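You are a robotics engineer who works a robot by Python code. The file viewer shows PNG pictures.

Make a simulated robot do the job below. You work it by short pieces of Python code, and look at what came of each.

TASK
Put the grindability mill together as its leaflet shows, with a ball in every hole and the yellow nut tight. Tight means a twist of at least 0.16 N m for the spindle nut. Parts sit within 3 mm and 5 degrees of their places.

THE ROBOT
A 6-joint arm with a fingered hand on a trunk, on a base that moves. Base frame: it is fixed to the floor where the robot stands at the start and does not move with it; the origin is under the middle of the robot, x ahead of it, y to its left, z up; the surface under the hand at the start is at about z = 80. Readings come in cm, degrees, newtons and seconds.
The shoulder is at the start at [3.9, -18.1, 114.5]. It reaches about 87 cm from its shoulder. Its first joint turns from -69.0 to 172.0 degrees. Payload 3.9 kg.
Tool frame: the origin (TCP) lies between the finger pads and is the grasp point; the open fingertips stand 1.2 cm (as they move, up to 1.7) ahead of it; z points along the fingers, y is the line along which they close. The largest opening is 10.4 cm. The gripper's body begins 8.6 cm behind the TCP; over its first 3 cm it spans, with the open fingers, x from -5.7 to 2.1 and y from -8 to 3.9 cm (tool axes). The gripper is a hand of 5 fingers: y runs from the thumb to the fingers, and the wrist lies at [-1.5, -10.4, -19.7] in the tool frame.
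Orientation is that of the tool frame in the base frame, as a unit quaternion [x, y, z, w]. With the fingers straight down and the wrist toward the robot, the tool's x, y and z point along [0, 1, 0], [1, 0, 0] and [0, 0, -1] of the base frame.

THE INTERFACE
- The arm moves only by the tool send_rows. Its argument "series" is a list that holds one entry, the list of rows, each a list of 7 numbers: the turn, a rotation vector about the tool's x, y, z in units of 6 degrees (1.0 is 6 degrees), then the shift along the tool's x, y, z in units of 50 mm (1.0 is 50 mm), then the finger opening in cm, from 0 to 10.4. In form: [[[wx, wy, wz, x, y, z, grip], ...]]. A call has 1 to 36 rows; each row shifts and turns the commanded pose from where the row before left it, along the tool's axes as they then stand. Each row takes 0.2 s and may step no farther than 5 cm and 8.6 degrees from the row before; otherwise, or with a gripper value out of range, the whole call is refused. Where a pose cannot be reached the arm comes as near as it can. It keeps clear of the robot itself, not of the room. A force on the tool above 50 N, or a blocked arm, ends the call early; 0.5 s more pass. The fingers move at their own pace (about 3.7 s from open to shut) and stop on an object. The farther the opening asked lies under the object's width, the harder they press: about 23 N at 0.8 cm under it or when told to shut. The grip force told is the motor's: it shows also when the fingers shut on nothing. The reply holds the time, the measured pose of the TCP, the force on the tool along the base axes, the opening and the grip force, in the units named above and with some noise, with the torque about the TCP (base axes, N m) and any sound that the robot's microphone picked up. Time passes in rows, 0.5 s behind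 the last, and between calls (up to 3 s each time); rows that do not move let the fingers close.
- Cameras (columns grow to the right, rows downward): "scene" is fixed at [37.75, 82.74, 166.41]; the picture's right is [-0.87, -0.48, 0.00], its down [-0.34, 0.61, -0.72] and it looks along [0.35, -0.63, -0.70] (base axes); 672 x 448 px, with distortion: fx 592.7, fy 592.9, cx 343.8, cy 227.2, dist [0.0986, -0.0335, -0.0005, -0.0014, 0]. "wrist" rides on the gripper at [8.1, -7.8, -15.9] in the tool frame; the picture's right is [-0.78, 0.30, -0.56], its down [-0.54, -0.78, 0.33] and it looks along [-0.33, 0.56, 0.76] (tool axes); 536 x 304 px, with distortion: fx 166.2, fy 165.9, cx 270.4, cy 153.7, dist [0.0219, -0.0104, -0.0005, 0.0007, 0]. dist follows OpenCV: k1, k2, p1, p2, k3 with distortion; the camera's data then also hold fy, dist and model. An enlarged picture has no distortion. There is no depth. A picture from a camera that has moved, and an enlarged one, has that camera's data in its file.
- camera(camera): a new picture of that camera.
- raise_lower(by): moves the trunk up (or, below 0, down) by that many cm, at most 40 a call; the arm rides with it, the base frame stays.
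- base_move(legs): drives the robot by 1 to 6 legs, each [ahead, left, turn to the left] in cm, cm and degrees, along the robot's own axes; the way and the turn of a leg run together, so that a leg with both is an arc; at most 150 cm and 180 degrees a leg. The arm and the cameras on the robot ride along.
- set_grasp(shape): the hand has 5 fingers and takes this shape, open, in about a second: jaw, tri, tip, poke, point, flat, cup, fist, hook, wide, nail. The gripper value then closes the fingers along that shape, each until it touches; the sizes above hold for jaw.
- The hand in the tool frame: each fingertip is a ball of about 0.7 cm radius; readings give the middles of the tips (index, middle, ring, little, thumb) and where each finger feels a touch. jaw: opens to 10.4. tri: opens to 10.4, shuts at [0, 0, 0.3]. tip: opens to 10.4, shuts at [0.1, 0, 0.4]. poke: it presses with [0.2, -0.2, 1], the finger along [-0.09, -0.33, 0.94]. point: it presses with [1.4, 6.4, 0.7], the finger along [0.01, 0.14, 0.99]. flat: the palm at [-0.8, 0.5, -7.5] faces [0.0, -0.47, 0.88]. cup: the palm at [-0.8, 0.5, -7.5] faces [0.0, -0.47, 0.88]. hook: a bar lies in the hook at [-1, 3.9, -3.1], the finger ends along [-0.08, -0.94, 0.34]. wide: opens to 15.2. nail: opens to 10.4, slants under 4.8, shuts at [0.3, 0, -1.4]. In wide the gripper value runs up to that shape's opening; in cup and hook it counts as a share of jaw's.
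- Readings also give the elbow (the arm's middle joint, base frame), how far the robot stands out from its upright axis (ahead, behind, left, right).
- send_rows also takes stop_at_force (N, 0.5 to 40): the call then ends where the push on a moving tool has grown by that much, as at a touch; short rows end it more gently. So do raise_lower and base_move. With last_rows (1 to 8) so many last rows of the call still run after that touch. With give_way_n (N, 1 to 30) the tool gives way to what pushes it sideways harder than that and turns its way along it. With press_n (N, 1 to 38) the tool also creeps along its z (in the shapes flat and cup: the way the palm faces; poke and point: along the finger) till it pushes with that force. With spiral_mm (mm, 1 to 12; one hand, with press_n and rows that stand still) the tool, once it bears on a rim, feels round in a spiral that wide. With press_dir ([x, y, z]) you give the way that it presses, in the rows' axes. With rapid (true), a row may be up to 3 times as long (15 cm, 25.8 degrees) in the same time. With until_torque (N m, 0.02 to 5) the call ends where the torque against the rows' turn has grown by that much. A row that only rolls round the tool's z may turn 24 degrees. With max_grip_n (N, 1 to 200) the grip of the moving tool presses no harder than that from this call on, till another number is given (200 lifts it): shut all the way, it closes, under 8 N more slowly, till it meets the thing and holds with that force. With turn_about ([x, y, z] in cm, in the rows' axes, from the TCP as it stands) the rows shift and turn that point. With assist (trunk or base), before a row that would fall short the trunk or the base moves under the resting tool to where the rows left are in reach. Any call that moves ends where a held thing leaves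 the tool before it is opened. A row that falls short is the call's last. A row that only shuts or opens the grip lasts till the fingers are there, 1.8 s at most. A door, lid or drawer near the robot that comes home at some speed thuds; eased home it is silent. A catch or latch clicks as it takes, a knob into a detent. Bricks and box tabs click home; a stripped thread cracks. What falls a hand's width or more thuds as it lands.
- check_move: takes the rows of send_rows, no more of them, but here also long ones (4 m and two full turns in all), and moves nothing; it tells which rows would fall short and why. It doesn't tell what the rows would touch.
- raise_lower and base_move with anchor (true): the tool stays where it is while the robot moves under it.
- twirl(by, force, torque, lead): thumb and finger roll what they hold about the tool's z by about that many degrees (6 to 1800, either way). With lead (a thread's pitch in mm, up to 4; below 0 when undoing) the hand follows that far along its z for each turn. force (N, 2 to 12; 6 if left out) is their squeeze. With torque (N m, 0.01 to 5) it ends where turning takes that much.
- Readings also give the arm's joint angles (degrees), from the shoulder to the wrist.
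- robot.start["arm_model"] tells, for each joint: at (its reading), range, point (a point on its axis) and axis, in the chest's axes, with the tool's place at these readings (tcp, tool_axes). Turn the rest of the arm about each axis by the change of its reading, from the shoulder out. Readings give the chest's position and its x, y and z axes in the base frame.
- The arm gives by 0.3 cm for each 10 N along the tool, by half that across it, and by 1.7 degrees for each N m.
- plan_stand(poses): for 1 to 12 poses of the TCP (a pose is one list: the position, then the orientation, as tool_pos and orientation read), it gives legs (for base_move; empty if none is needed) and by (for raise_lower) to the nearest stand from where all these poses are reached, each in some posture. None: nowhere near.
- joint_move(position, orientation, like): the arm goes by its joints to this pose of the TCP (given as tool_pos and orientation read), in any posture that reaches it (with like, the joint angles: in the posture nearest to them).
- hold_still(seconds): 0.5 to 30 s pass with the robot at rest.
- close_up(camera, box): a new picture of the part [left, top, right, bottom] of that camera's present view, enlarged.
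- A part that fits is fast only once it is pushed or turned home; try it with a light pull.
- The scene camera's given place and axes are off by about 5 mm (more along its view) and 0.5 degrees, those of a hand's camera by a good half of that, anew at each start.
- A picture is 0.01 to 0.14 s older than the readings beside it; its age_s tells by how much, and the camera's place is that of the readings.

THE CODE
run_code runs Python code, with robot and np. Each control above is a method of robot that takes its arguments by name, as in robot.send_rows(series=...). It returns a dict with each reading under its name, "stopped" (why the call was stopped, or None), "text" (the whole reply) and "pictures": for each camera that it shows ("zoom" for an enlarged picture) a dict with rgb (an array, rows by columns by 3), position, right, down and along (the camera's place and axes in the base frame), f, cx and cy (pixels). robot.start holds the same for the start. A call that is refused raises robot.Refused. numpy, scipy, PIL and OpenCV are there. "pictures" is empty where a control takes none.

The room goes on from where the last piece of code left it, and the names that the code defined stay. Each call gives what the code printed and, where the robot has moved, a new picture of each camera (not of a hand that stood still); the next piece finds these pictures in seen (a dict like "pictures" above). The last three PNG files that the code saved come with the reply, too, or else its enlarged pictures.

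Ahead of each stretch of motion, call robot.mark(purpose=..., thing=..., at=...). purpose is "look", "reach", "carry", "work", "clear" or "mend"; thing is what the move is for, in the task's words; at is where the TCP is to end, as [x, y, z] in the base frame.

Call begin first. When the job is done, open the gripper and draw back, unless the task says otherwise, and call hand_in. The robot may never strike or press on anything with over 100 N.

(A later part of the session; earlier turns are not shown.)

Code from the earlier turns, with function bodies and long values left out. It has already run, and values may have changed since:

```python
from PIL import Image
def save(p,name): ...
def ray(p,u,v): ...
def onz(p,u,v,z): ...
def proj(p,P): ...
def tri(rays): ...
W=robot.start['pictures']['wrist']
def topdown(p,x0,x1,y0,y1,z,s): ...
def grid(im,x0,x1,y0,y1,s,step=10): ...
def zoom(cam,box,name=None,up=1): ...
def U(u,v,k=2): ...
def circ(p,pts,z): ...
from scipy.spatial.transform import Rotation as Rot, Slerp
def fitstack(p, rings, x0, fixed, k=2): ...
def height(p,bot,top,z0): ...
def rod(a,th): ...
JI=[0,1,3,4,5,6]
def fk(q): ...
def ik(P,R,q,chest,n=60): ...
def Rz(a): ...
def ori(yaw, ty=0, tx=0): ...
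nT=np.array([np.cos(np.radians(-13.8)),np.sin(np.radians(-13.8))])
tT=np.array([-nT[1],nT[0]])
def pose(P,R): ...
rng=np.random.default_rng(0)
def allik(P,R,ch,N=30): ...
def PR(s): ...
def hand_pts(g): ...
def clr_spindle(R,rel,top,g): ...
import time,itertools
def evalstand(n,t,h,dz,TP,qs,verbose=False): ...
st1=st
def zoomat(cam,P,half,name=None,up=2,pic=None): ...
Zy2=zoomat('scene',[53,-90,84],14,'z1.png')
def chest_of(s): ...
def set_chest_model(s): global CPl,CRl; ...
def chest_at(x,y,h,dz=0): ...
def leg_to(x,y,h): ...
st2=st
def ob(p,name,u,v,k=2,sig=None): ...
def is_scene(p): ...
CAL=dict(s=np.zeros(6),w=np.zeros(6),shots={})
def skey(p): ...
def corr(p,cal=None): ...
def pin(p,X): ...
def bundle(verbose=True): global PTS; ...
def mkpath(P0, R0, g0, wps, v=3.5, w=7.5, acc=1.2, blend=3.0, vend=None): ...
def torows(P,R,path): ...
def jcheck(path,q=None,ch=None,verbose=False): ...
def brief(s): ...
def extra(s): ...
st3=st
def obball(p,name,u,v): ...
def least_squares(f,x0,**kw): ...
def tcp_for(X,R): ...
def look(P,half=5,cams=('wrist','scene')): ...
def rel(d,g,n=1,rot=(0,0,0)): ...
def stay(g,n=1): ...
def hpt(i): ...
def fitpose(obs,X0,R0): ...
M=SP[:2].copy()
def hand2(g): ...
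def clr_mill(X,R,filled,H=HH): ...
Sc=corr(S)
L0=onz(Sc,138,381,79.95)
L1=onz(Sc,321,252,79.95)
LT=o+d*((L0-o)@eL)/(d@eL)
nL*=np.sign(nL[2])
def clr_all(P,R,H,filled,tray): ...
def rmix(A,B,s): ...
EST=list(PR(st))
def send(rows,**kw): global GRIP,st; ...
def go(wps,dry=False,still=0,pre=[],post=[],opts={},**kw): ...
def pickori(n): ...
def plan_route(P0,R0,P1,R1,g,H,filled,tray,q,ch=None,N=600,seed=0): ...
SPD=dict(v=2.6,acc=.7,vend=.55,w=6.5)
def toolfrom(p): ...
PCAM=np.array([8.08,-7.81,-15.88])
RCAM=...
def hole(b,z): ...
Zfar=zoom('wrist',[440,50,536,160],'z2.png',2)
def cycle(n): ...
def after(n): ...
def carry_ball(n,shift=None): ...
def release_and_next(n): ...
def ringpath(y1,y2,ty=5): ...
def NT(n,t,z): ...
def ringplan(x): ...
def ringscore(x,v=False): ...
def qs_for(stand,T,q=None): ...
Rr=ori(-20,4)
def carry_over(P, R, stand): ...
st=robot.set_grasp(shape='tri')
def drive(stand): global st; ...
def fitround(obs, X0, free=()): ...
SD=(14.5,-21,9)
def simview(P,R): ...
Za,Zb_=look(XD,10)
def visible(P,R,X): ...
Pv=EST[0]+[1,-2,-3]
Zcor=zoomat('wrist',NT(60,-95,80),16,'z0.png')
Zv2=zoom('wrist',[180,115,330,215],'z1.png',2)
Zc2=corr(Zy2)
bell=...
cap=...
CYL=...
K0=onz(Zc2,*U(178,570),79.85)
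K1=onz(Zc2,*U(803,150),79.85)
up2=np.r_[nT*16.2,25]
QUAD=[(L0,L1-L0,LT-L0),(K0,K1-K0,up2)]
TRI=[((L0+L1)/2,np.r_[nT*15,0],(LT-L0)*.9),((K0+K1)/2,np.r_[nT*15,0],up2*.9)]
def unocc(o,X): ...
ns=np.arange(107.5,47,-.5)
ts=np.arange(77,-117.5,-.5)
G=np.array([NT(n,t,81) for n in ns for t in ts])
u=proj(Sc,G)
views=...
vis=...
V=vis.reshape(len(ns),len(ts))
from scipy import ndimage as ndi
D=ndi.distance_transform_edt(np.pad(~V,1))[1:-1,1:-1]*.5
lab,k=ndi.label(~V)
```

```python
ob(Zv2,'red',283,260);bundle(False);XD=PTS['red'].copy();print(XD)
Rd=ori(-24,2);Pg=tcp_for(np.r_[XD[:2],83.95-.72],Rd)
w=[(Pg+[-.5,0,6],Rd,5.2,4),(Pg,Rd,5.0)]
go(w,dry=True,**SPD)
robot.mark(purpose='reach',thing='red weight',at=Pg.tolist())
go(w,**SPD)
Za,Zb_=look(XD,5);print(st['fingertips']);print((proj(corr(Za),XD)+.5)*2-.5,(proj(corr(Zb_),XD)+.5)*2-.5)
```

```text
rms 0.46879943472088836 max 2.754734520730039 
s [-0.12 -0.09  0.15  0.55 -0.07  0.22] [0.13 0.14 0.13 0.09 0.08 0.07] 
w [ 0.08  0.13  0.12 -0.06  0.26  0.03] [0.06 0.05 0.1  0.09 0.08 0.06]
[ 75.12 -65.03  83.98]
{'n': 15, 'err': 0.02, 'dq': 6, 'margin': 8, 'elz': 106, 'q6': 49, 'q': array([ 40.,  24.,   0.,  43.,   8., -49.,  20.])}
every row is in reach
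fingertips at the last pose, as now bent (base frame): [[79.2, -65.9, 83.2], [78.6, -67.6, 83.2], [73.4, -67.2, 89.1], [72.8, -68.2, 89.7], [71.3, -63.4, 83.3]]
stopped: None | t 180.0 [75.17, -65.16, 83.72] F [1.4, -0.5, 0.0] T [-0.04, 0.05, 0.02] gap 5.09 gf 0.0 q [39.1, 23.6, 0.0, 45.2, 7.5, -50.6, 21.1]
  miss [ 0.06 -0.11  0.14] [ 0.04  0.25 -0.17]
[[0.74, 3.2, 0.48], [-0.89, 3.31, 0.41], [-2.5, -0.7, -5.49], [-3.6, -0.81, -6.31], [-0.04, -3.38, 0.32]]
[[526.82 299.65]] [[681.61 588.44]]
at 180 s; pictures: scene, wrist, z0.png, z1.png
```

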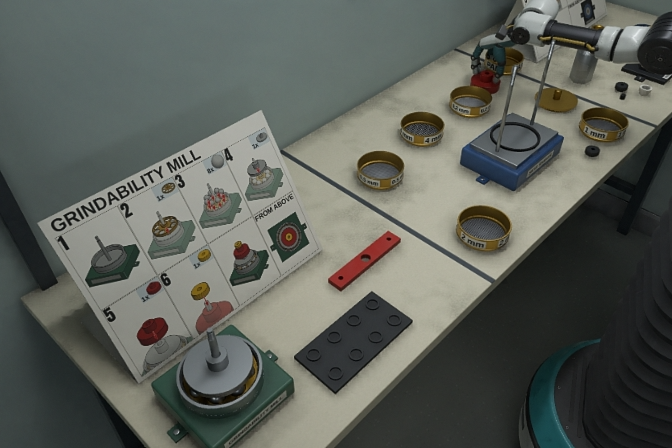

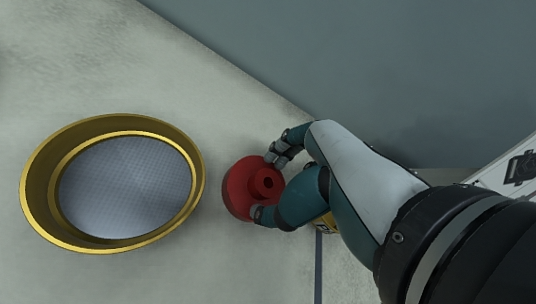

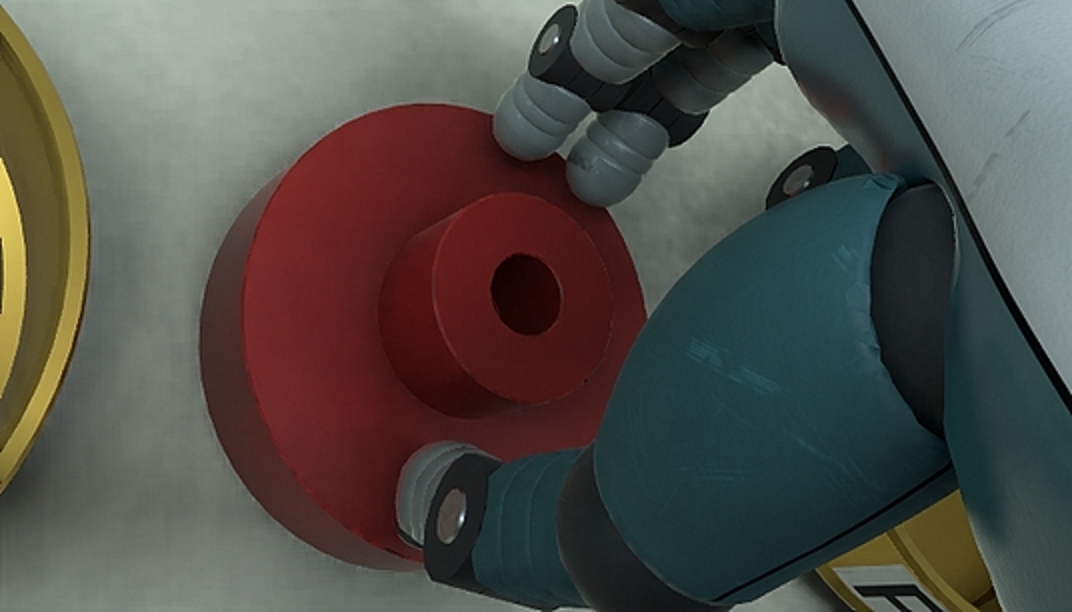

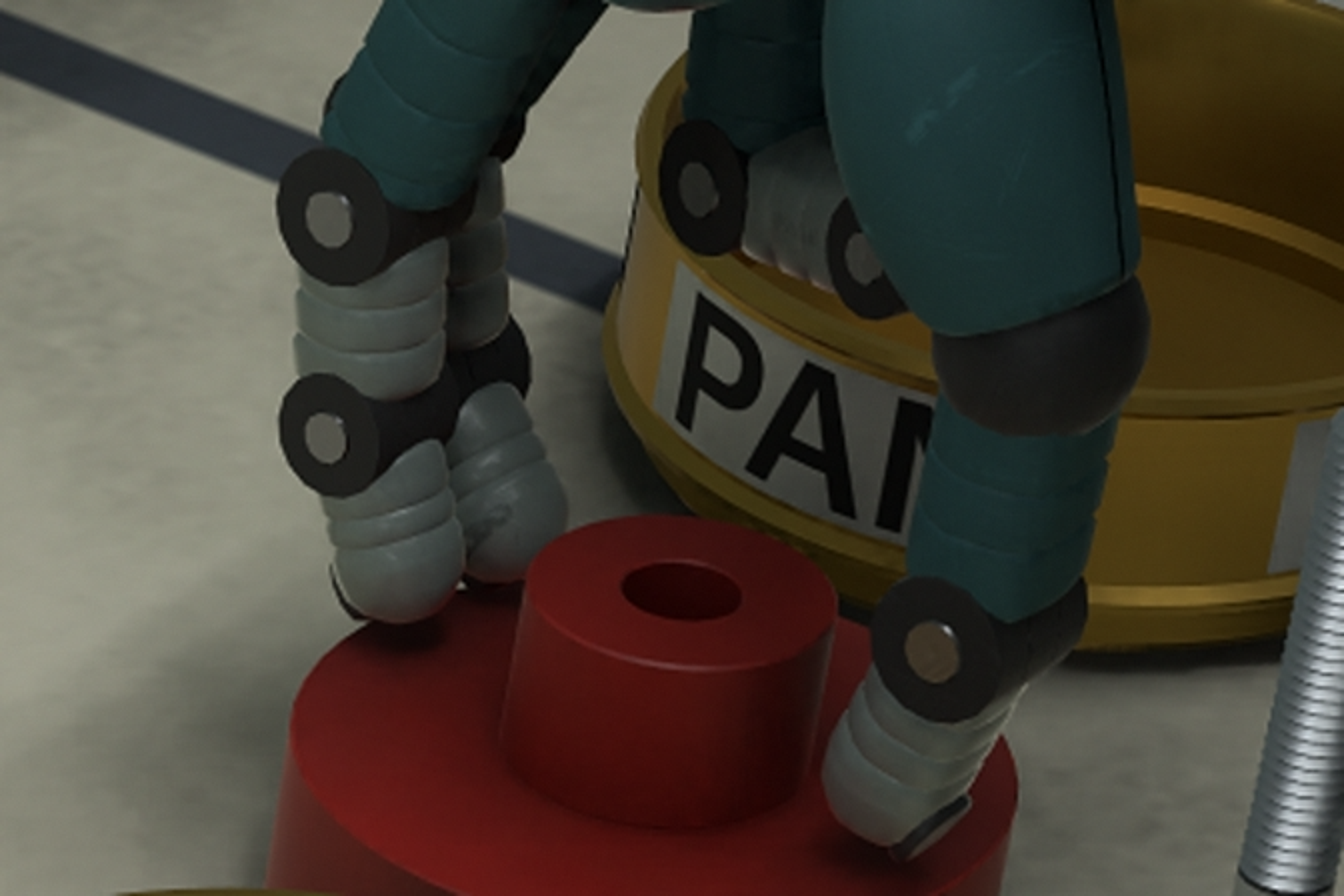

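```python
for n_,t_,tx in ((76,-44,0),(76,-45,-4),(75,-43,-5),(78,-46,-3)): print(n_,t_,tx,qs_for(SD,[(XD,Rd),(NT(n_,t_,113.5),ori(-22,2,tx))])[1])
P1=NT(76,-44,113.5);R1=ori(-22,2,-4);w=[(EST[0]+[0,0,8],EST[1],0,4),(P1,R1,0)]
path=mkpath(*EST,0,w,v=2.4,acc=.4);c=jcheck(path);print(c);t=robot.check_move(series=[torows(*EST,path)])['text'];assert t.startswith('every row') and c['q'][1]<62,t
send(rel([0,.08,-.18],4.3)+stay(0,2),max_grip_n=22);print(st['fingertips'])
assert st['grasp_force']>14 and 2.2<st['finger_gap']<3.4
robot.mark(purpose='carry',thing='red weight',at=[M[0],M[1],94.4])
go([(EST[0]+[0,0,8],EST[1],0,4),(P1,R1,0)],v=2.4,acc=.4)
Za=zoomat('wrist',EST[0],6,'z0.png')
```

```text
76 -44 0 [31, 46, 113, 31, -107, 39, 0.0]
76 -45 -4 [25, 52, 116, 33, -100, 44, 0.0]
75 -43 -5 [26, 47, 119, 28, -104, 43, 0.0]
78 -46 -3 [30, 49, 110, 31, -100, 38, 0.0]
{'n': 20, 'err': 0.02, 'dq': 6, 'margin': 12, 'elz': 106, 'q6': 50, 'q': array([  29.,   46.,    0.,  114.,   28., -103.,   39.])}
stopped: None | t 182.5 [75.09, -65.1, 83.4] F [-0.1, 0.9, -0.7] T [0.02, 0.0, -0.04] gap 2.67 gf 15.2 q [39.4, 23.4, 0.0, 44.4, 7.3, -50.0, 21.2]
  > mean force: [0.21, 0.0, 0.05]
  > touch: [[0.66, 1.35, 0.35], [-0.76, 1.2, 0.42], -, -, [-0.03, -1.88, 0.28]]
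[[0.85, 1.68, 0.49], [-1.01, 1.63, 0.31], [-2.36, -0.73, -6.32], [-3.6, -0.72, -6.81], [0.15, -2.37, 0.33]]
stopped: None | t 187.2 [63.36, -60.72, 113.39] F [0.4, -0.1, -9.0] T [-0.02, -0.02, 0.01] gap 2.07 gf 22.0 q [29.2, 45.4, 0.0, 115.3, 27.4, -103.8, 39.1]
  > touch: [[0.71, 1.21, 0.44], [-0.71, 1.22, 0.51], -, -, [0.0, -2.05, 0.28]]
  miss [ 0.05  0.14 -0.11] [-0.02 -0.15  0.21]
at 187 s; pictures: scene, wrist, z0.png
```

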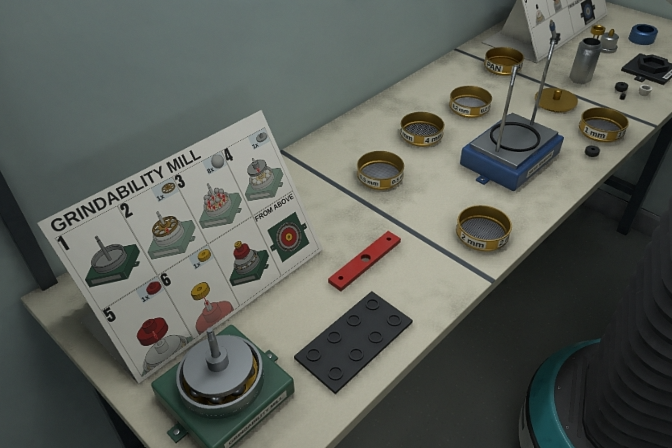

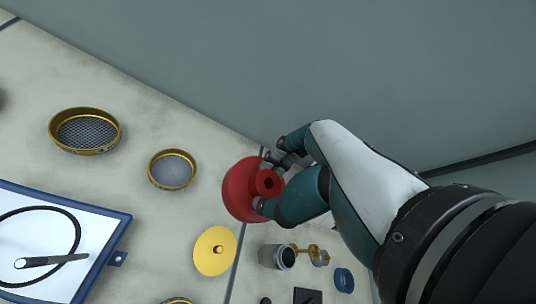

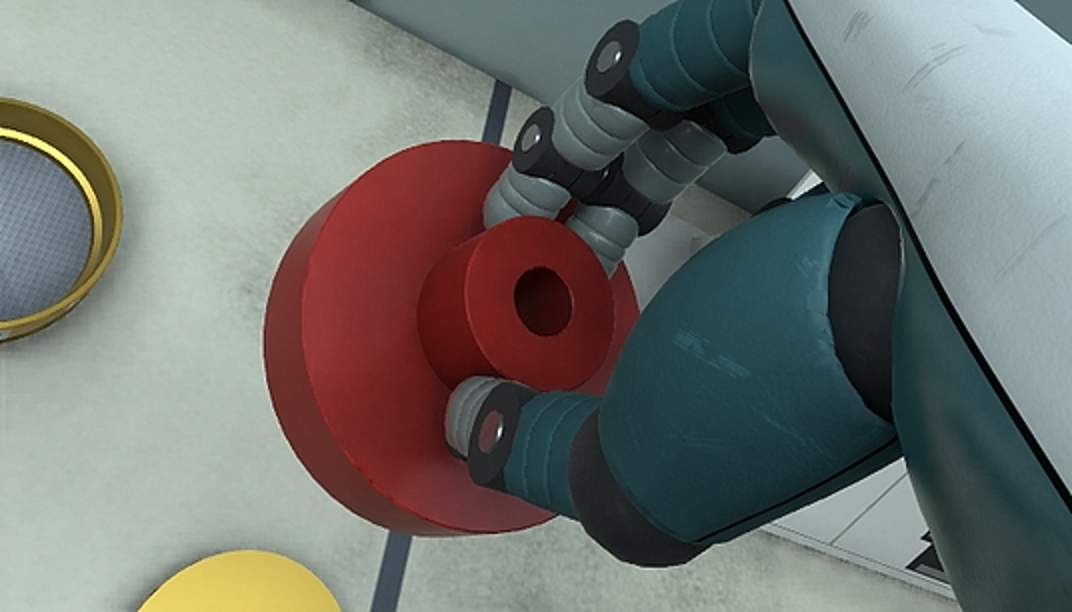

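```python
zoom('wrist',[250,225,370,300],'z2.png',2)
SM=(4.5,79,8);drive(SM)
P,R=PR(st)
Za=zoomat('wrist',P+[1,3,-2],7,'z0.png');Zb_=zoomat('scene',P+[0,0,-2],7,'z1.png')
```

```text
stopped: None | t 192.5 [77.32, 37.62, 113.44] F [-0.2, 0.3, -8.5] T [-0.03, -0.01, -0.03] gap 2.06 gf 21.8 q [29.2, 45.5, 0.0, 115.2, 27.5, -103.7, 39.2]
  > touch: [[0.77, 1.21, 0.43], [-0.39, 1.22, 0.64], -, -, [0.08, -1.98, 0.29]]
[23.24, 75.72, 7.7]
at 193 s; pictures: scene, wrist, z2.png, z0.png, z1.png
```

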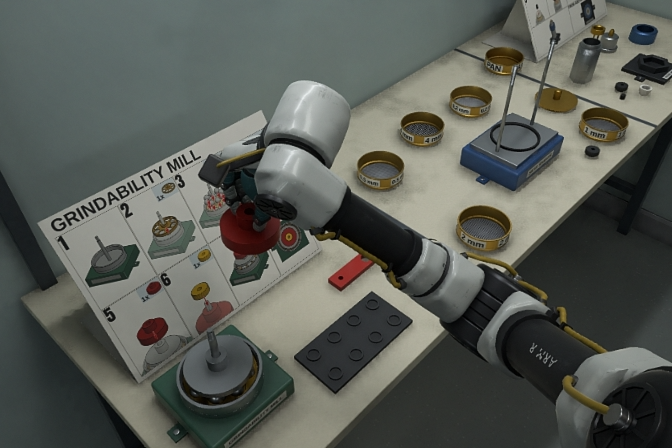

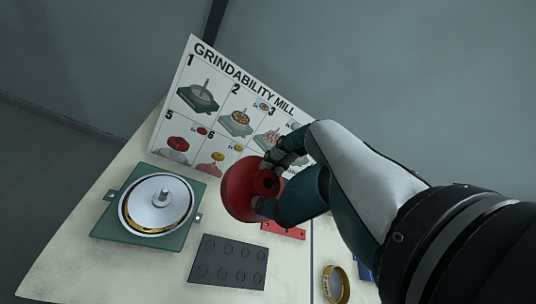

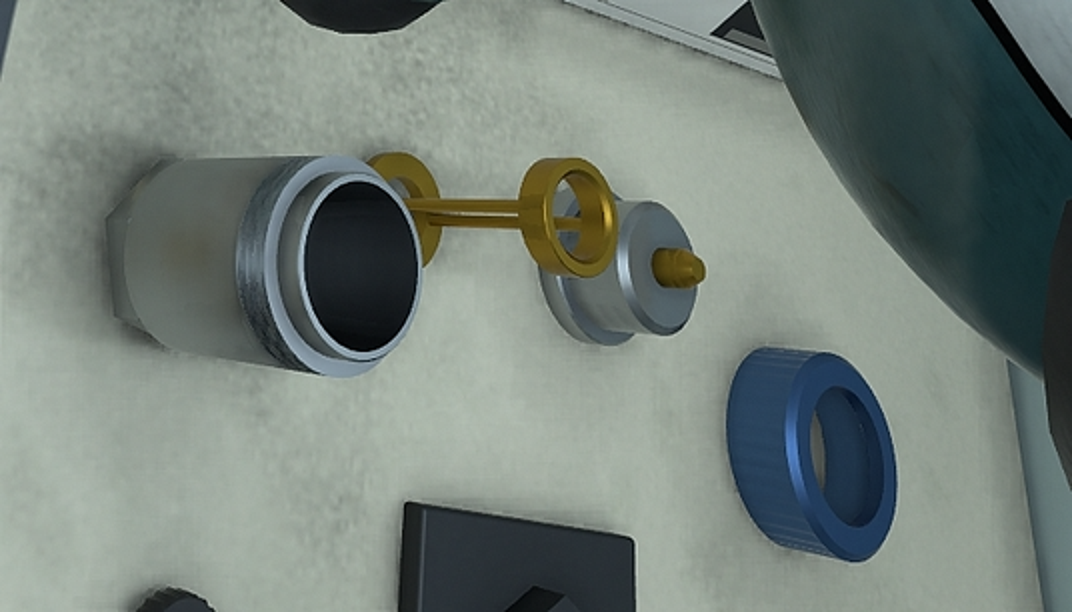

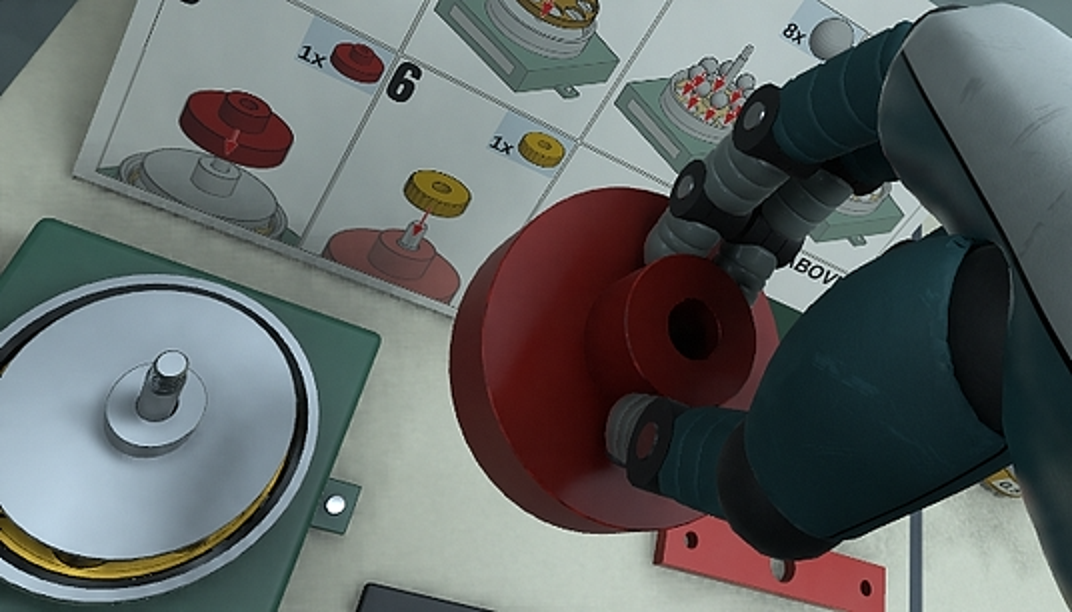

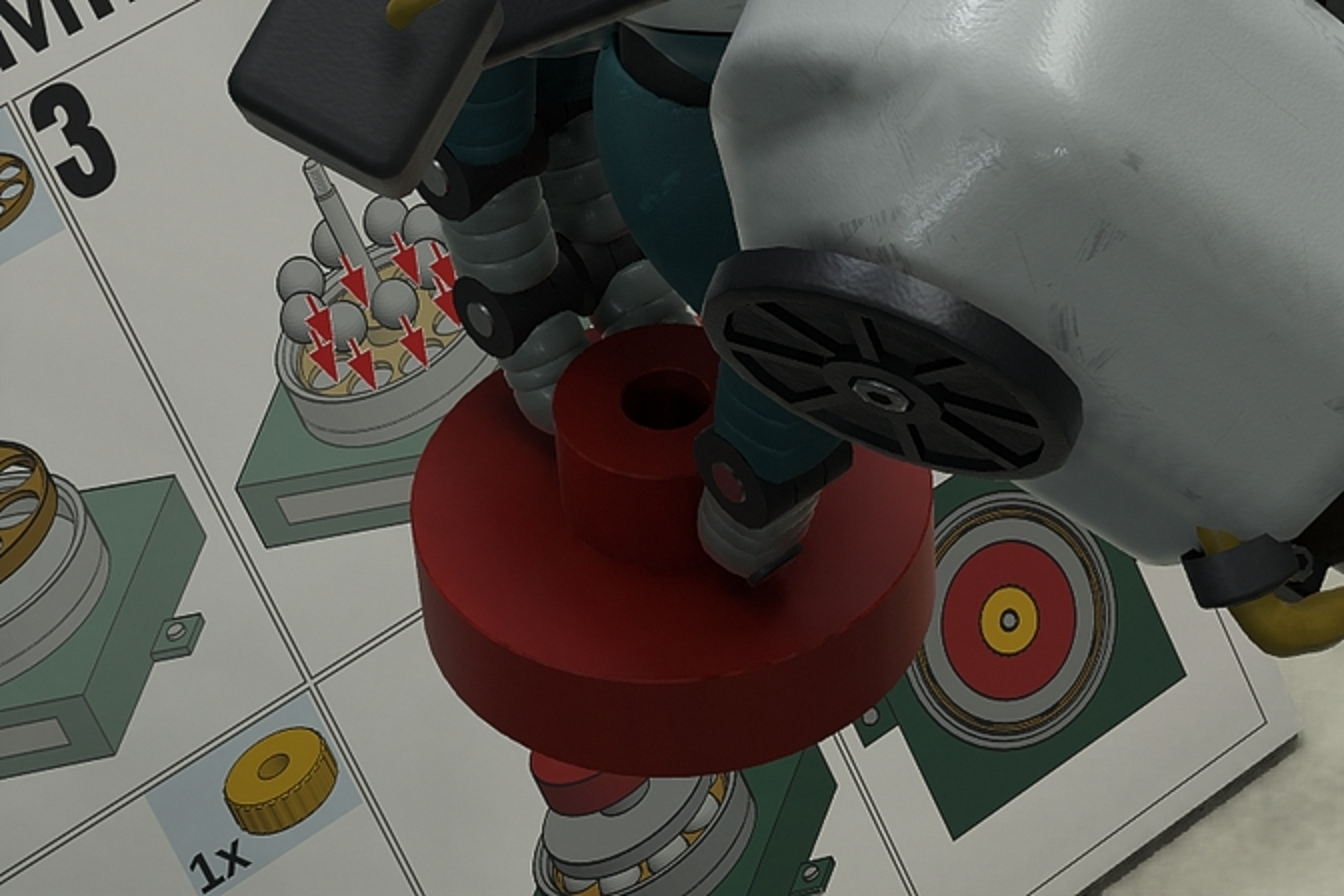

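```python
ob(Za,'sp',172,363);ob(Za,'boltR',336,504);bundle(False);SP=PTS['sp'].copy();print(SP,CAL['shots'][skey(Za)])
ow=[(Za,0,0,[(694,329)]),(Za,1.67,0,[(624,320),(756,335),(685,255)]),(Za,4.0,1.97,[(482,340),(615,187),(512,243),(520,447)]),(Za,4.0,4.1,[(449,365),(590,532),(490,485)]),(Za,1.67,1.97,[(585,335)])]
os_=[(Zb_,0,0,[(667,399)]),(Zb_,1.67,0,[(552,400),(665,324),(660,478)]),(Zb_,4.0,1.97,[(411,510),(670,681),(934,505),(470,391),(480,624),(860,625)]),(Zb_,4.0,4.1,[(680,777),(480,713),(870,710)])]
for o in (ow,os_,ow+os_):
    X,Rk,rv,e=fitround(o,P);print(X,rv,e,R.T@(X-P),X-4.1*Rk[:,2],R.T@Rk[:,2])
print(toolfrom(Za)[0],P)
```

```text
rms 0.4662966024773276 max 2.7610837825763133 
s [-0.15 -0.1   0.16  0.54 -0.05  0.22] [0.13 0.14 0.13 0.09 0.08 0.07] 
w [ 0.09  0.13  0.14 -0.08  0.27  0.02] [0.06 0.05 0.1  0.09 0.08 0.06]
[80.05 46.61 96.74] [ 0.01  0.03  0.   -0.06  0.   -0.02]
[ 77.2   37.75 113.96] [ 0.53 -3.42  1.  ] 0.13280390779763307 [ 0.09 -0.12 -0.53] [ 77.45  37.79 109.87] [ 0.    0.02 -1.  ]
[ 76.88  38.05 114.22] [-0.26 -3.89  1.  ] 0.07868732317770766 [ 0.26 -0.52 -0.81] [ 77.16  38.04 110.13] [ 0.01  0.01 -1.  ]
[ 77.29  37.58 113.68] [ 0.19 -3.66  1.01] 0.13559275794960568 [-0.04  0.   -0.25] [ 77.55  37.59 109.59] [ 0.01  0.01 -1.  ]
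[ 77.38  37.6  113.42] [ 77.32  37.62 113.44]
at 193 s; pictures: none, as the robot has not moved
```

```python
print(st['fingertips'])
Zq=zoomat('wrist',P+[0,0,-1.5],4.8,'z0.png')
im=Zq['rgb'].astype(float);Image.fromarray(np.clip((im/255)**.6*255,0,255).astype(np.uint8)).resize((1072,612),Image.BICUBIC).save('z0.png')
def fitround2(obs,X0,dims):
    names=list(dims)
    def res(v):
        d=dict(zip(names,v[5:]));d[0]=0;n=Rot.from_rotvec(np.radians([v[3],v[4],0])).as_matrix()[:,2];out=[]
        for p,r,dz,pts in obs:
            pc=corr(p);c=v[:3]-n*d[dz]
            for q in pts:
                o,dd=ray(pc,*U(*q));X=o+dd*((c-o)@n)/(dd@n)
                if r==0: out+=list(2*(X-c)[:2])
                else: out.append(np.linalg.norm(X-c)-d[r])
        return out+[(d[k]-dims[k])*.3 for k in names]
    s=least_squares(res,np.r_[X0,0,0,[dims[k] for k in names]]);return s.x,s.fun
mp={1.67:'rh',4.0:'R',1.97:'h1',4.1:'h2',0:0}
v,f=fitround2([(p,mp[r],mp[dz],q) for p,r,dz,q in ow+os_],P,dict(rh=1.67,R=4.0,h1=1.97,h2=4.1));print(v,f,R.T@(v[:3]-P))
```

```text
[[0.96, 1.52, 0.43], [-0.7, 1.46, 0.35], [-2.47, -0.37, -6.63], [-3.75, -0.55, -7.06], [0.14, -2.48, 0.27]]
[ 77.3   37.56 113.66   0.7   -3.62   1.72   4.05   1.98   4.13] [-0.   -0.03  0.03  0.03 -0.02  0.04  0.    0.03 -0.12  0.01 -0.02  0.1
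 -0.06  0.04  0.03  0.04 -0.02  0.01 -0.    0.03 -0.03 -0.01 -0.05  0.08
  0.01 -0.04 -0.02  0.02  0.01  0.    0.01] [-0.06  0.02 -0.22]
at 193 s; pictures: z0.png
```

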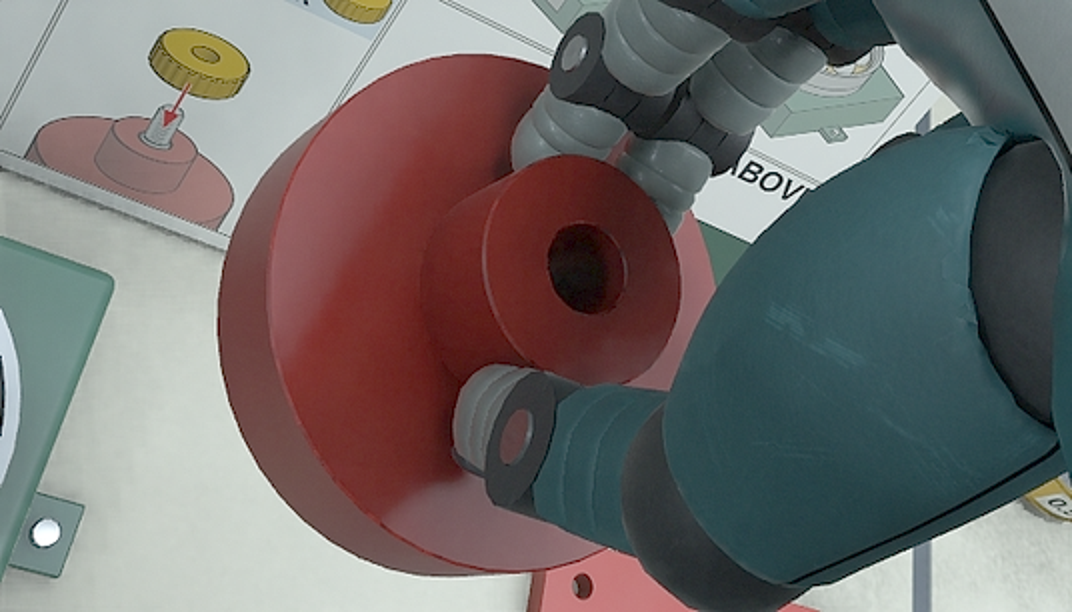

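```python
oq=[(Zq,0,0,[(587,268)]),(Zq,'rh',0,[(484,255),(680,280),(575,155),(600,386)]),(Zq,'R','h1',[(270,270),(470,55),(510,571),(300,160),(330,478)]),(Zq,'R','h2',[(218,320),(270,500)]),(Zq,'rh','h1',[(421,275)])]
dims=dict(rh=1.67,R=4.0,h1=1.97,h2=4.1)
Pt,Rt=toolfrom(Zq)
for o in (oq,oq+[(p,mp[r],mp[dz],q) for p,r,dz,q in os_]):
    v,f=fitround2(o,P,dims);n=Rot.from_rotvec(np.radians([v[3],v[4],0])).as_matrix()[:,2];print(v,np.abs(f).max(),Rt.T@(v[:3]-Pt),Rt.T@n)
print((proj(corr(Zq),Pt+np.array(st['fingertips'])@Rt.T)+.5)*2-.5)
o,d=ray(corr(Zq),*U(587,268));o=Rt.T@(o-Pt);d=Rt.T@d
for z in (-.2,-.4,-.6,-.8): print(o+d*(z-o[2])/d[2])
```

```text
[ 77.09  37.93 114.24  -0.01  -2.71   1.65   3.93   1.93   4.16] 0.07120282929512545 [ 0.22 -0.33 -0.84] [ 0.02  0.03 -1.  ]
[ 77.26  37.6  113.72   0.64  -3.42   1.71   4.05   2.     4.13] 0.1290147670536932 [-0.04 -0.09 -0.31] [ 0.    0.02 -1.  ]
[[ 540.62  156.11]
 [ 624.97  210.73]
 [1050.05  282.45]
 [1153.39  342.19]
 [ 500.75  421.71]]
[-0.11 -0.02 -0.2 ]
[-0.01 -0.12 -0.4 ]
[ 0.09 -0.22 -0.6 ]
[ 0.2  -0.32 -0.8 ]
at 193 s; pictures: none, as the robot has not moved
```

```python
ax=np.array([.01,.022,-1.]);ax/=np.linalg.norm(ax);bot=np.array([.08,-.33,3.47])
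def level(R,ax):
    n=R@ax;c=np.cross(n,[0,0,1]);return Rot.from_rotvec(c/np.linalg.norm(c)*np.arcsin(np.linalg.norm(c))).as_matrix()@R
R1=level(EST[1],ax);M=np.array([80.05,46.61]);P1=np.r_[M,96.74+.55]-R1@bot
go([(P1+[0,0,2.5],R1,0,2),(P1,R1,0)],v=2,acc=.45)
send(rel([0,0,-1.2],0,5)+rel([0,0,-3.2],0,9),stop_at_force=4)
Za,Zb_=look(PR(st)[0]-[0,0,1],5)
```

```text
stopped: None | t 196.0 [80.41, 46.51, 100.82] F [1.2, 0.6, -9.0] T [0.01, -0.01, -0.02] gap 1.9 gf 22.1 q [26.2, 16.3, 0.0, 104.5, -2.0, -95.9, 27.3]
  > touch: [[0.76, 1.22, 0.4], [-0.6, 1.15, 0.54], -, -, [-0.05, -1.94, 0.37]]
  miss [0.17 0.1  0.05] [-0.01 -0.11 -0.07]
stopped: stopped in row 14: the force on the tool changed by as much as was asked; the commanded pose now lies on the row's line, as far along as the tool got | t 199.8 [80.12, 46.62, 96.39] F [-4.1, 0.8, -5.6] T [0.0, 0.05, 0.0] gap 1.87 gf 22.0 q [22.1, 15.4, 0.0, 101.4, -3.0, -89.0, 28.5]
  > touch: [[0.7, 1.14, 0.34], [-0.6, 1.12, 0.45], -, -, [-0.13, -2.03, 0.3]]
at 200 s; pictures: scene, wrist, z0.png, z1.png
```

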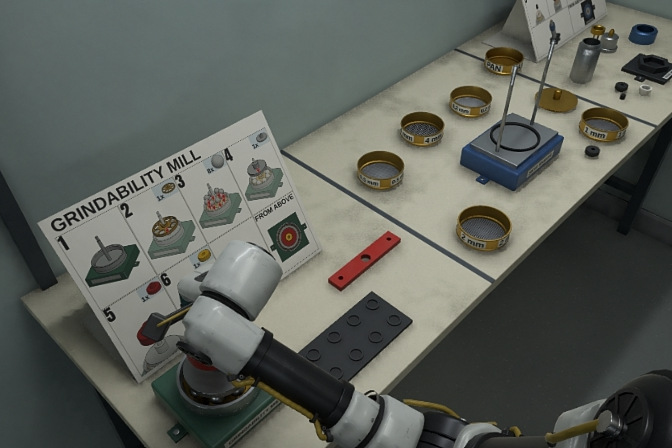

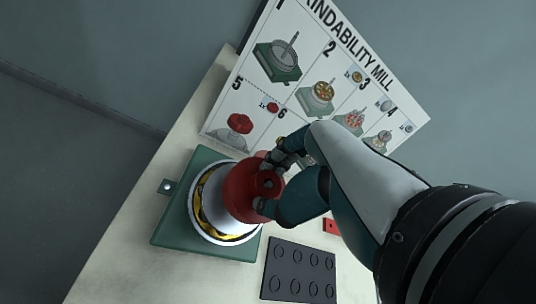

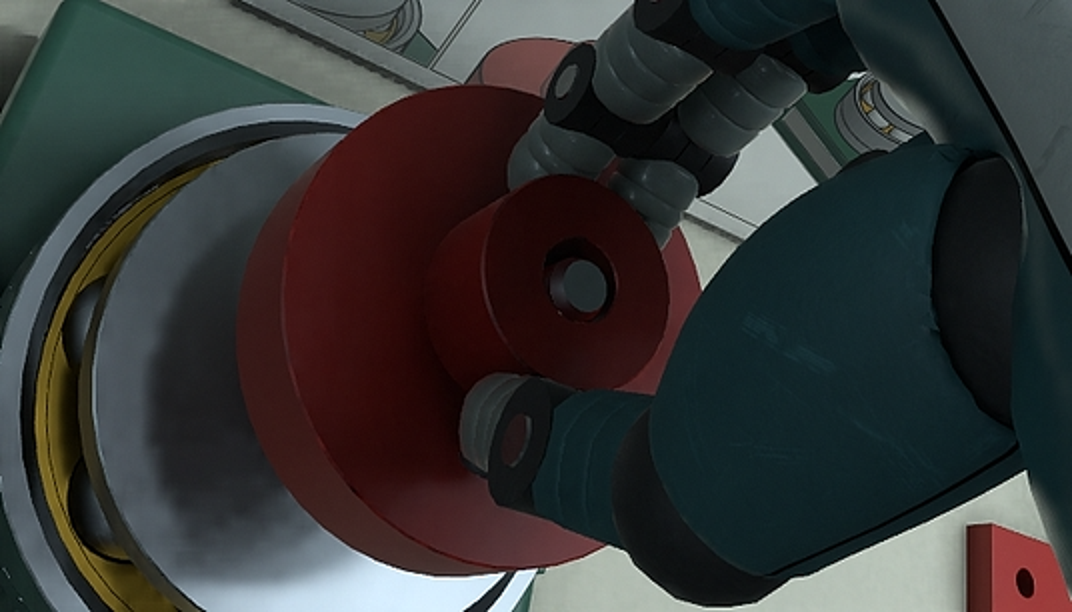

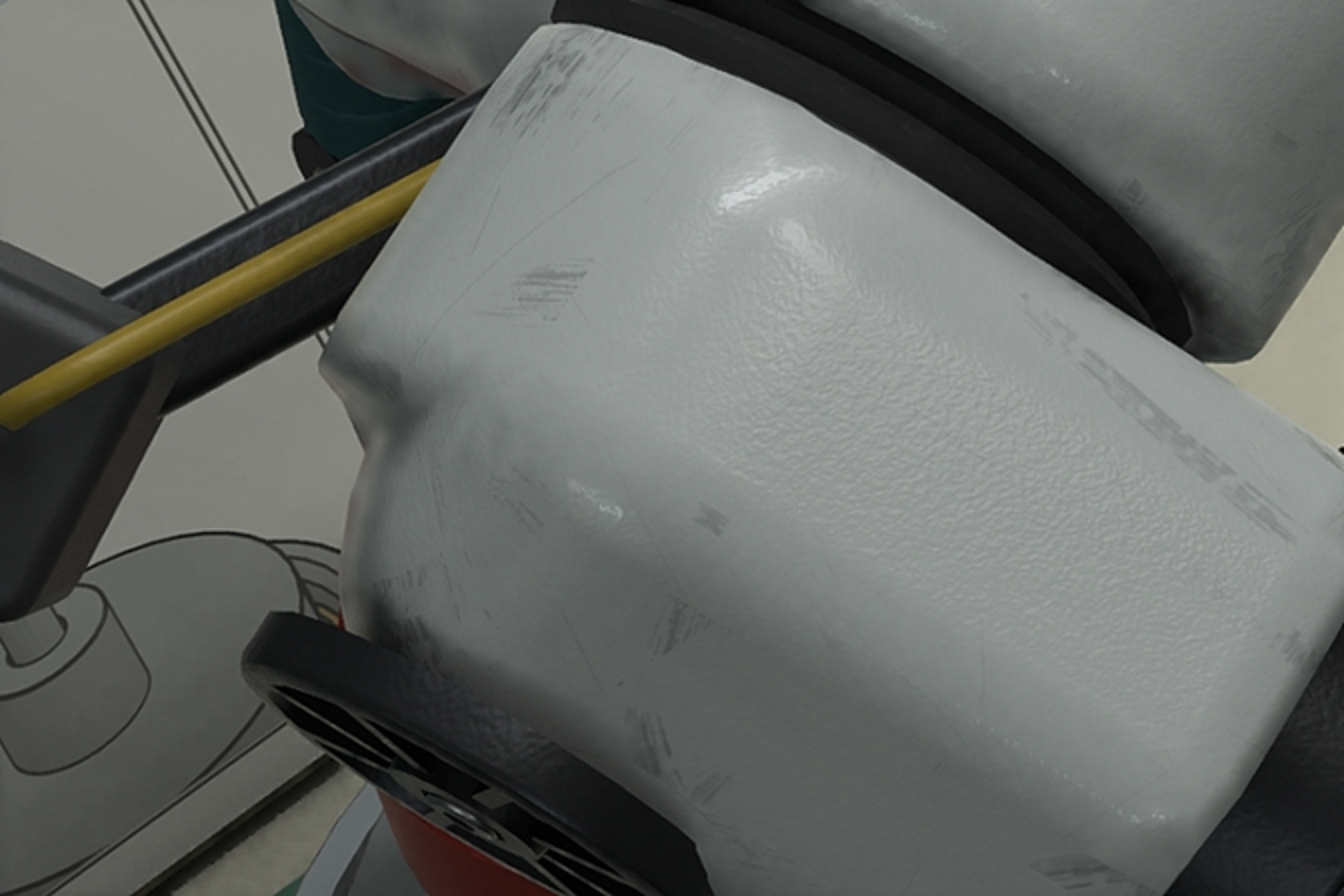

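```python
send(rel([-.15,.03,-.1],0,1)+rel([0,0,-1.4],0,4)+rel([0,0,-1.0],0,8),stop_at_force=7)
Za=zoomat('wrist',np.r_[M,94],5,'z0.png')
```

```text
stopped: stopped in row 13: the force on the tool changed by as much as was asked; the commanded pose now lies on the row's line, as far along as the tool got | t 202.9 [80.05, 46.59, 94.54] F [0.3, -1.1, -5.6] T [0.02, 0.02, -0.01] gap 1.97 gf 22.1 q [20.3, 15.0, 0.0, 100.2, -3.5, -86.1, 29.1]
  > touch: [[0.65, 1.16, 0.42], [-0.6, 1.16, 0.44], -, -, [0.08, -1.99, 0.34]]
at 203 s; pictures: scene, wrist, z0.png
```

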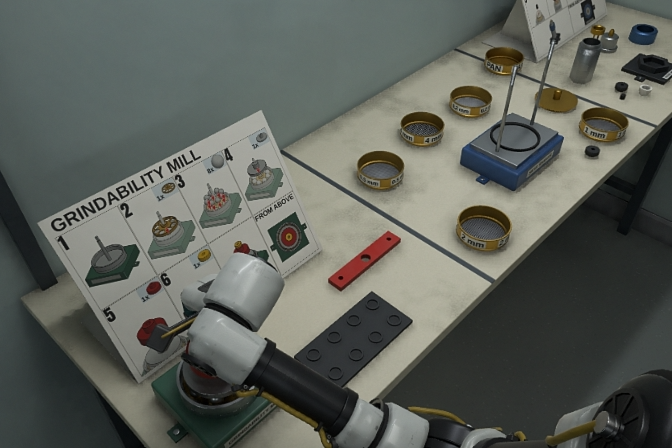

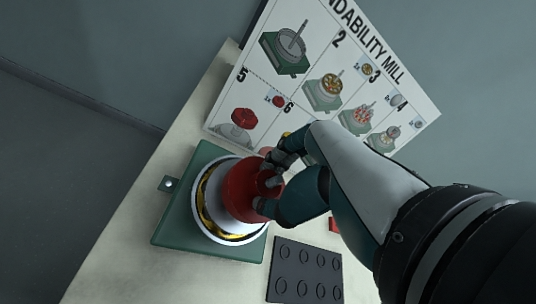

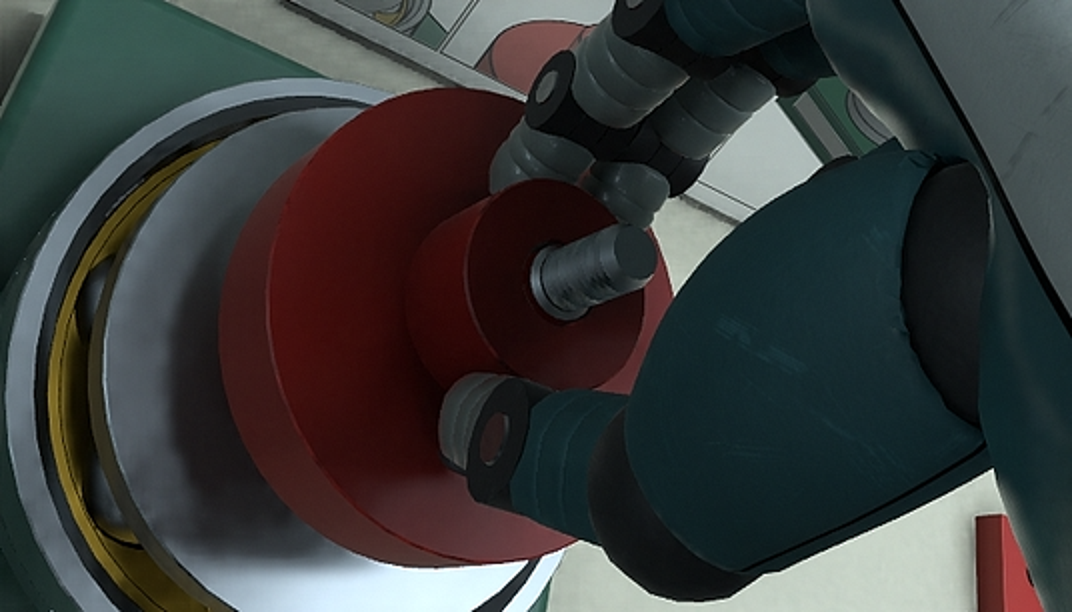

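```python
def wcam(P,R):
    Rc=R@RCAM;p=dict(W);p.update(position=np.array(P)+R@PCAM,right=Rc[:,0],down=Rc[:,1],along=Rc[:,2]);return p
def nt(X): return np.array([X[:2]@nT,X[:2]@tT,X[2]])
pa=wcam([62.15,20.77,82.37],ori(24,12));pb=wcam([70.9,34.12,82.29],ori(28,13.8))
print(nt(onz(pa,17,75,0)),nt(onz(pb,33,100,0)),nt(onz(pb,0,101,0)),nt(onz(pb,30,50,0)))
p2=wcam(*PR(st2));print('wall foot',[nt(onz(p2,*q,0)) for q in ((50,10),(120,90),(190,165))])
p3=wcam([83.89,45.59,88.07],ori(20,15));print([nt(onz(p3,*q,0)) for q in ((0,0),(0,150),(120,0))],[nt(onz(p2,*q,0)) for q in ((0,0),(0,120),(0,240))])
zoom('scene',[480,150,672,448],'z0.png',2);zoom('scene',[0,280,170,448],'z1.png',2);
```

```text
[  5.63 150.12   0.  ] [  4.9  149.11   0.  ] [ -7.14 151.13   0.  ] [  4.94 187.4    0.  ]
wall foot [array([106.89, 240.42,   0.  ]), array([103.81, 165.64,   0.  ]), array([101.58,  89.39,   0.  ])]
[array([ 18.65, 289.22,   0.  ]), array([  8.55, 153.95,   0.  ]), array([ 97.56, 280.86,   0.  ])] [array([ 82.97, 256.68,   0.  ]), array([ 44.36, 168.28,   0.  ]), array([ 13.69, 113.15,   0.  ])]
at 203 s; pictures: z0.png, z1.png
```

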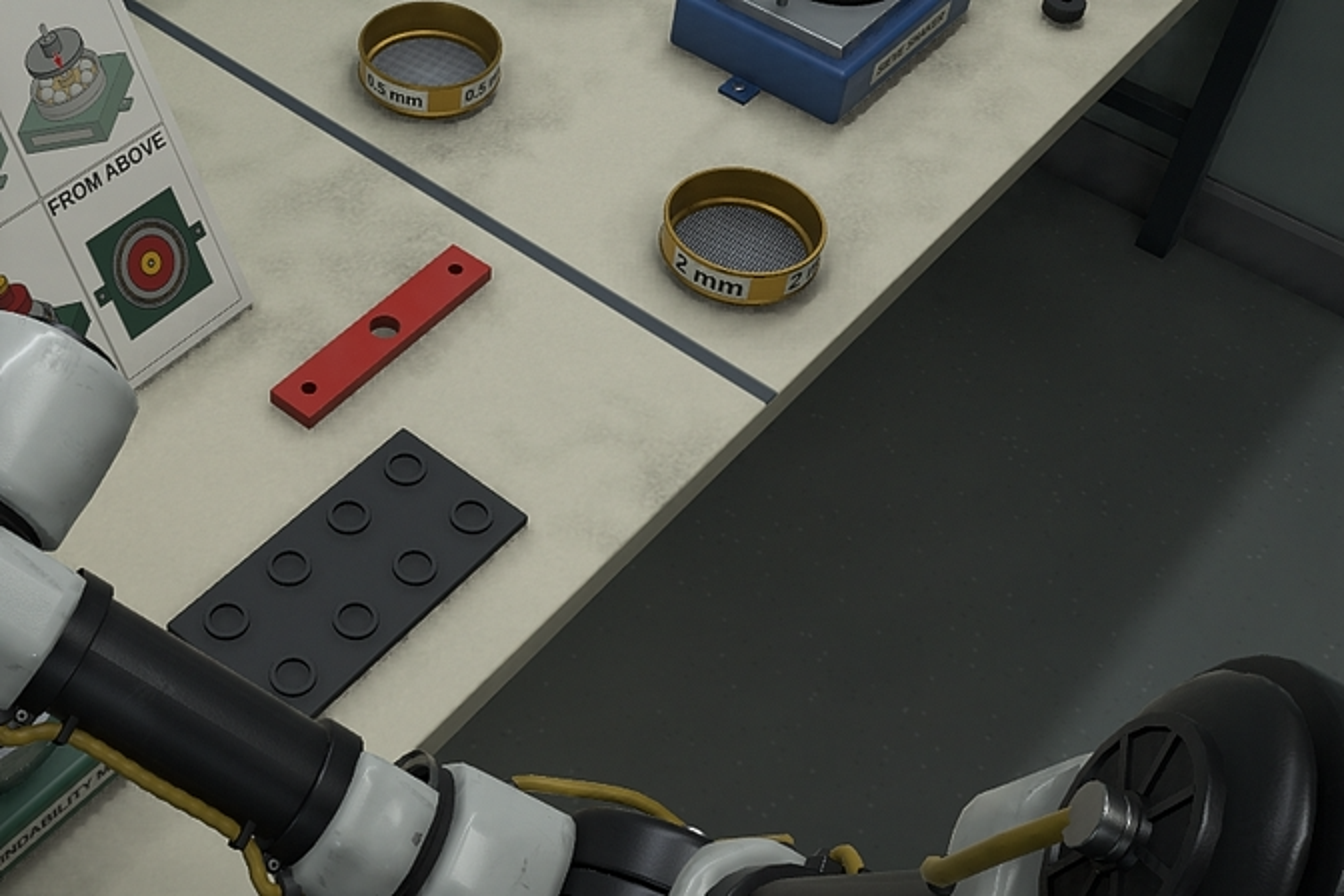

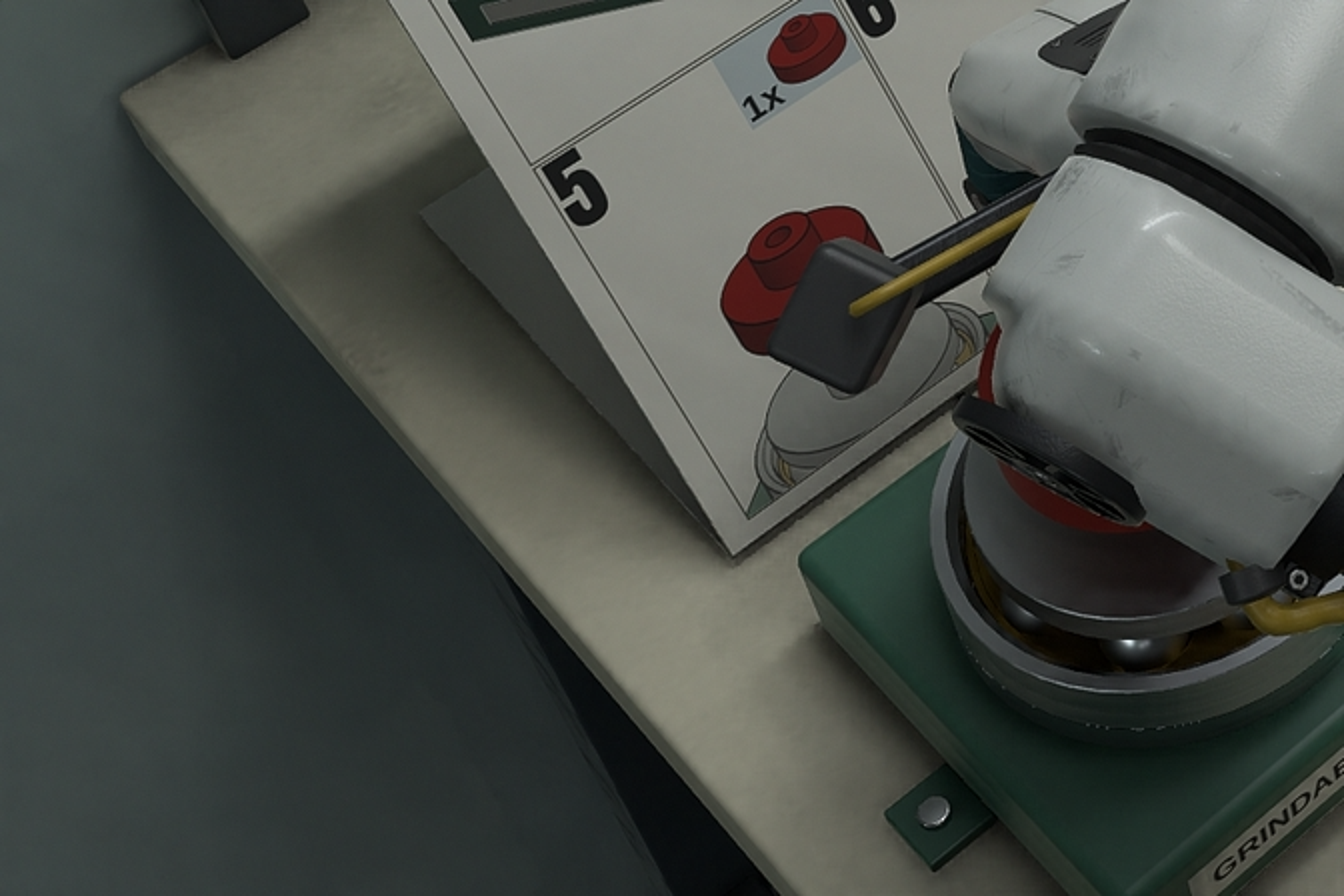

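```python
XT=np.array([NT(n,t,z) for n in range(-70,6,15) for t in range(150,225,18) for z in (70,100)])
XB=np.array([NT(n,t,85) for n in range(-200,-50,30) for t in range(-100,260,30)])
ch=chest_of(st);qn=np.array(st['joint angles']);res=[];t0=time.time()
while time.time()-t0<12:
    y,ty,tx=rng.uniform(-20,110),rng.uniform(-30,50),rng.uniform(-50,30);P=NT(rng.uniform(55,70),rng.uniform(52,75),rng.uniform(104,116));R=ori(y,ty,tx)
    v=visible(P,R,XT).mean()
    if v<.9: continue
    q,e=ik(P,R,qn,ch,25)
    if e>.1 or q[1]>62 or q[1]<5 or q[5]<-108 or q[3]<35: continue
    res.append(np.r_[v,visible(P,R,XB).mean(),np.degrees(Rot.from_matrix(R@EST[1].T).magnitude()),y,ty,tx,nt(P),q[JI]])
print(len(res));np.set_printoptions(linewidth=200)
for r in sorted(res,key=lambda r:-(r[0]+r[1]-r[2]/200))[:10]: print(np.round(r,1))
```

```text
314
[   1.     0.3   91.6   62.9   48.8  -14.    55.2   61.8  113.4   34.    56.5   81.6  122.4 -105.    -9.5]
[   1.     0.3   92.1   63.9   48.9  -15.4   56.6   62.3  113.7   38.    53.3   77.9  119.4 -107.6   -9.4]
[   1.     0.3  104.4   84.9   46.1  -34.8   55.6   72.8  113.    37.9   40.4   81.7  119.5 -102.2  -13.2]
[   1.     0.2   90.3   62.8   46.9  -16.7   56.5   58.8  115.8   37.6   59.4   76.6  123.8 -106.9  -11.8]
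[   1.     0.2   95.5   71.    47.2  -23.2   57.7   64.2  107.3   36.1   46.8   70.9  114.5 -106.8  -21.6]
[   1.     0.2   89.9   59.8   46.    -8.1   55.7   68.5  110.4   35.6   45.1   87.7  108.7 -105.4   -4.5]
[   1.     0.2   93.5   68.9   47.   -24.3   56.1   56.3  111.5   32.3   60.2   69.6  127.3 -107.1  -23.4]
[  1.    0.2  99.   78.4  46.1 -35.6  55.8  62.  115.3  32.3  58.3  77.1 133.9 -99.8 -19.6]
[   1.     0.2   93.7   65.9   49.2  -15.6   59.    73.3  105.5   41.1   33.    72.3   98.9 -107.1  -14. ]
[   1.     0.2   88.4   57.    48.6   -8.8   57.2   72.9  110.    38.1   38.1   86.1  102.4 -103.8   -0.5]
at 203 s; pictures: none, as the robot has not moved
```

```python
P0,R0=EST;P1=NT(56,68,110);R1=ori(62,42,-15);w=[(P0+[0,0,7],R0,5.5,3),(P1,R1,8)]
path=mkpath(P0,R0,4.8,w,**SPD);c=jcheck(path);print(c,[round(float(((p+hand2(6)[:,:3]@r.T-L0)@nL-hand2(6)[:,3]).min())) for p,r,g in path])
t=robot.check_move(series=[torows(P0,R0,path)])['text'];assert t.startswith('every row') and c['q'][1]<62,t
robot.mark(purpose='clear',thing='red weight',at=(P0+[0,0,7]).tolist())
send(stay(4.8))
robot.mark(purpose='look',thing='yellow nut',at=P1.tolist())
go(w,**SPD)
Zst=zoomat('scene',np.r_[M,91],7,'z0.png',2)
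Image.fromarray(robot.camera(camera='wrist')['pictures']['wrist']['rgb']).resize((1072,608),Image.BICUBIC).save('z1.png')
```

```text
{'n': 20, 'err': 0.02, 'dq': 11, 'margin': 17, 'elz': 100, 'q6': 78, 'q': array([ 31.,  50.,   0.,  90., 112., -97., -10.])} [14, 15, 16, 17, 19, 20, 21, 22, 23, 24, 25, 25, 26, 26, 27, 27, 28, 28, 28, 28]
stopped: None | t 204.3 [80.0, 46.62, 94.52] F [0.3, 0.2, 0.5] T [0.03, 0.04, 0.01] gap 4.81 gf 0.0 q [20.1, 15.0, 0.0, 100.2, -3.5, -85.8, 29.1]
  > mean force: [0.1, 0.08, -1.05]
stopped: None | t 209.3 [70.59, 52.68, 109.84] F [0.2, -0.1, -0.5] T [-0.03, -0.03, 0.0] gap 7.83 gf 0.1 q [30.5, 49.8, 0.0, 91.5, 111.9, -96.3, -9.9]
  miss [-0.01  0.   -0.16] [-0.48 -0.14 -0.07]
at 209 s; pictures: scene, wrist, z0.png, z1.png
```

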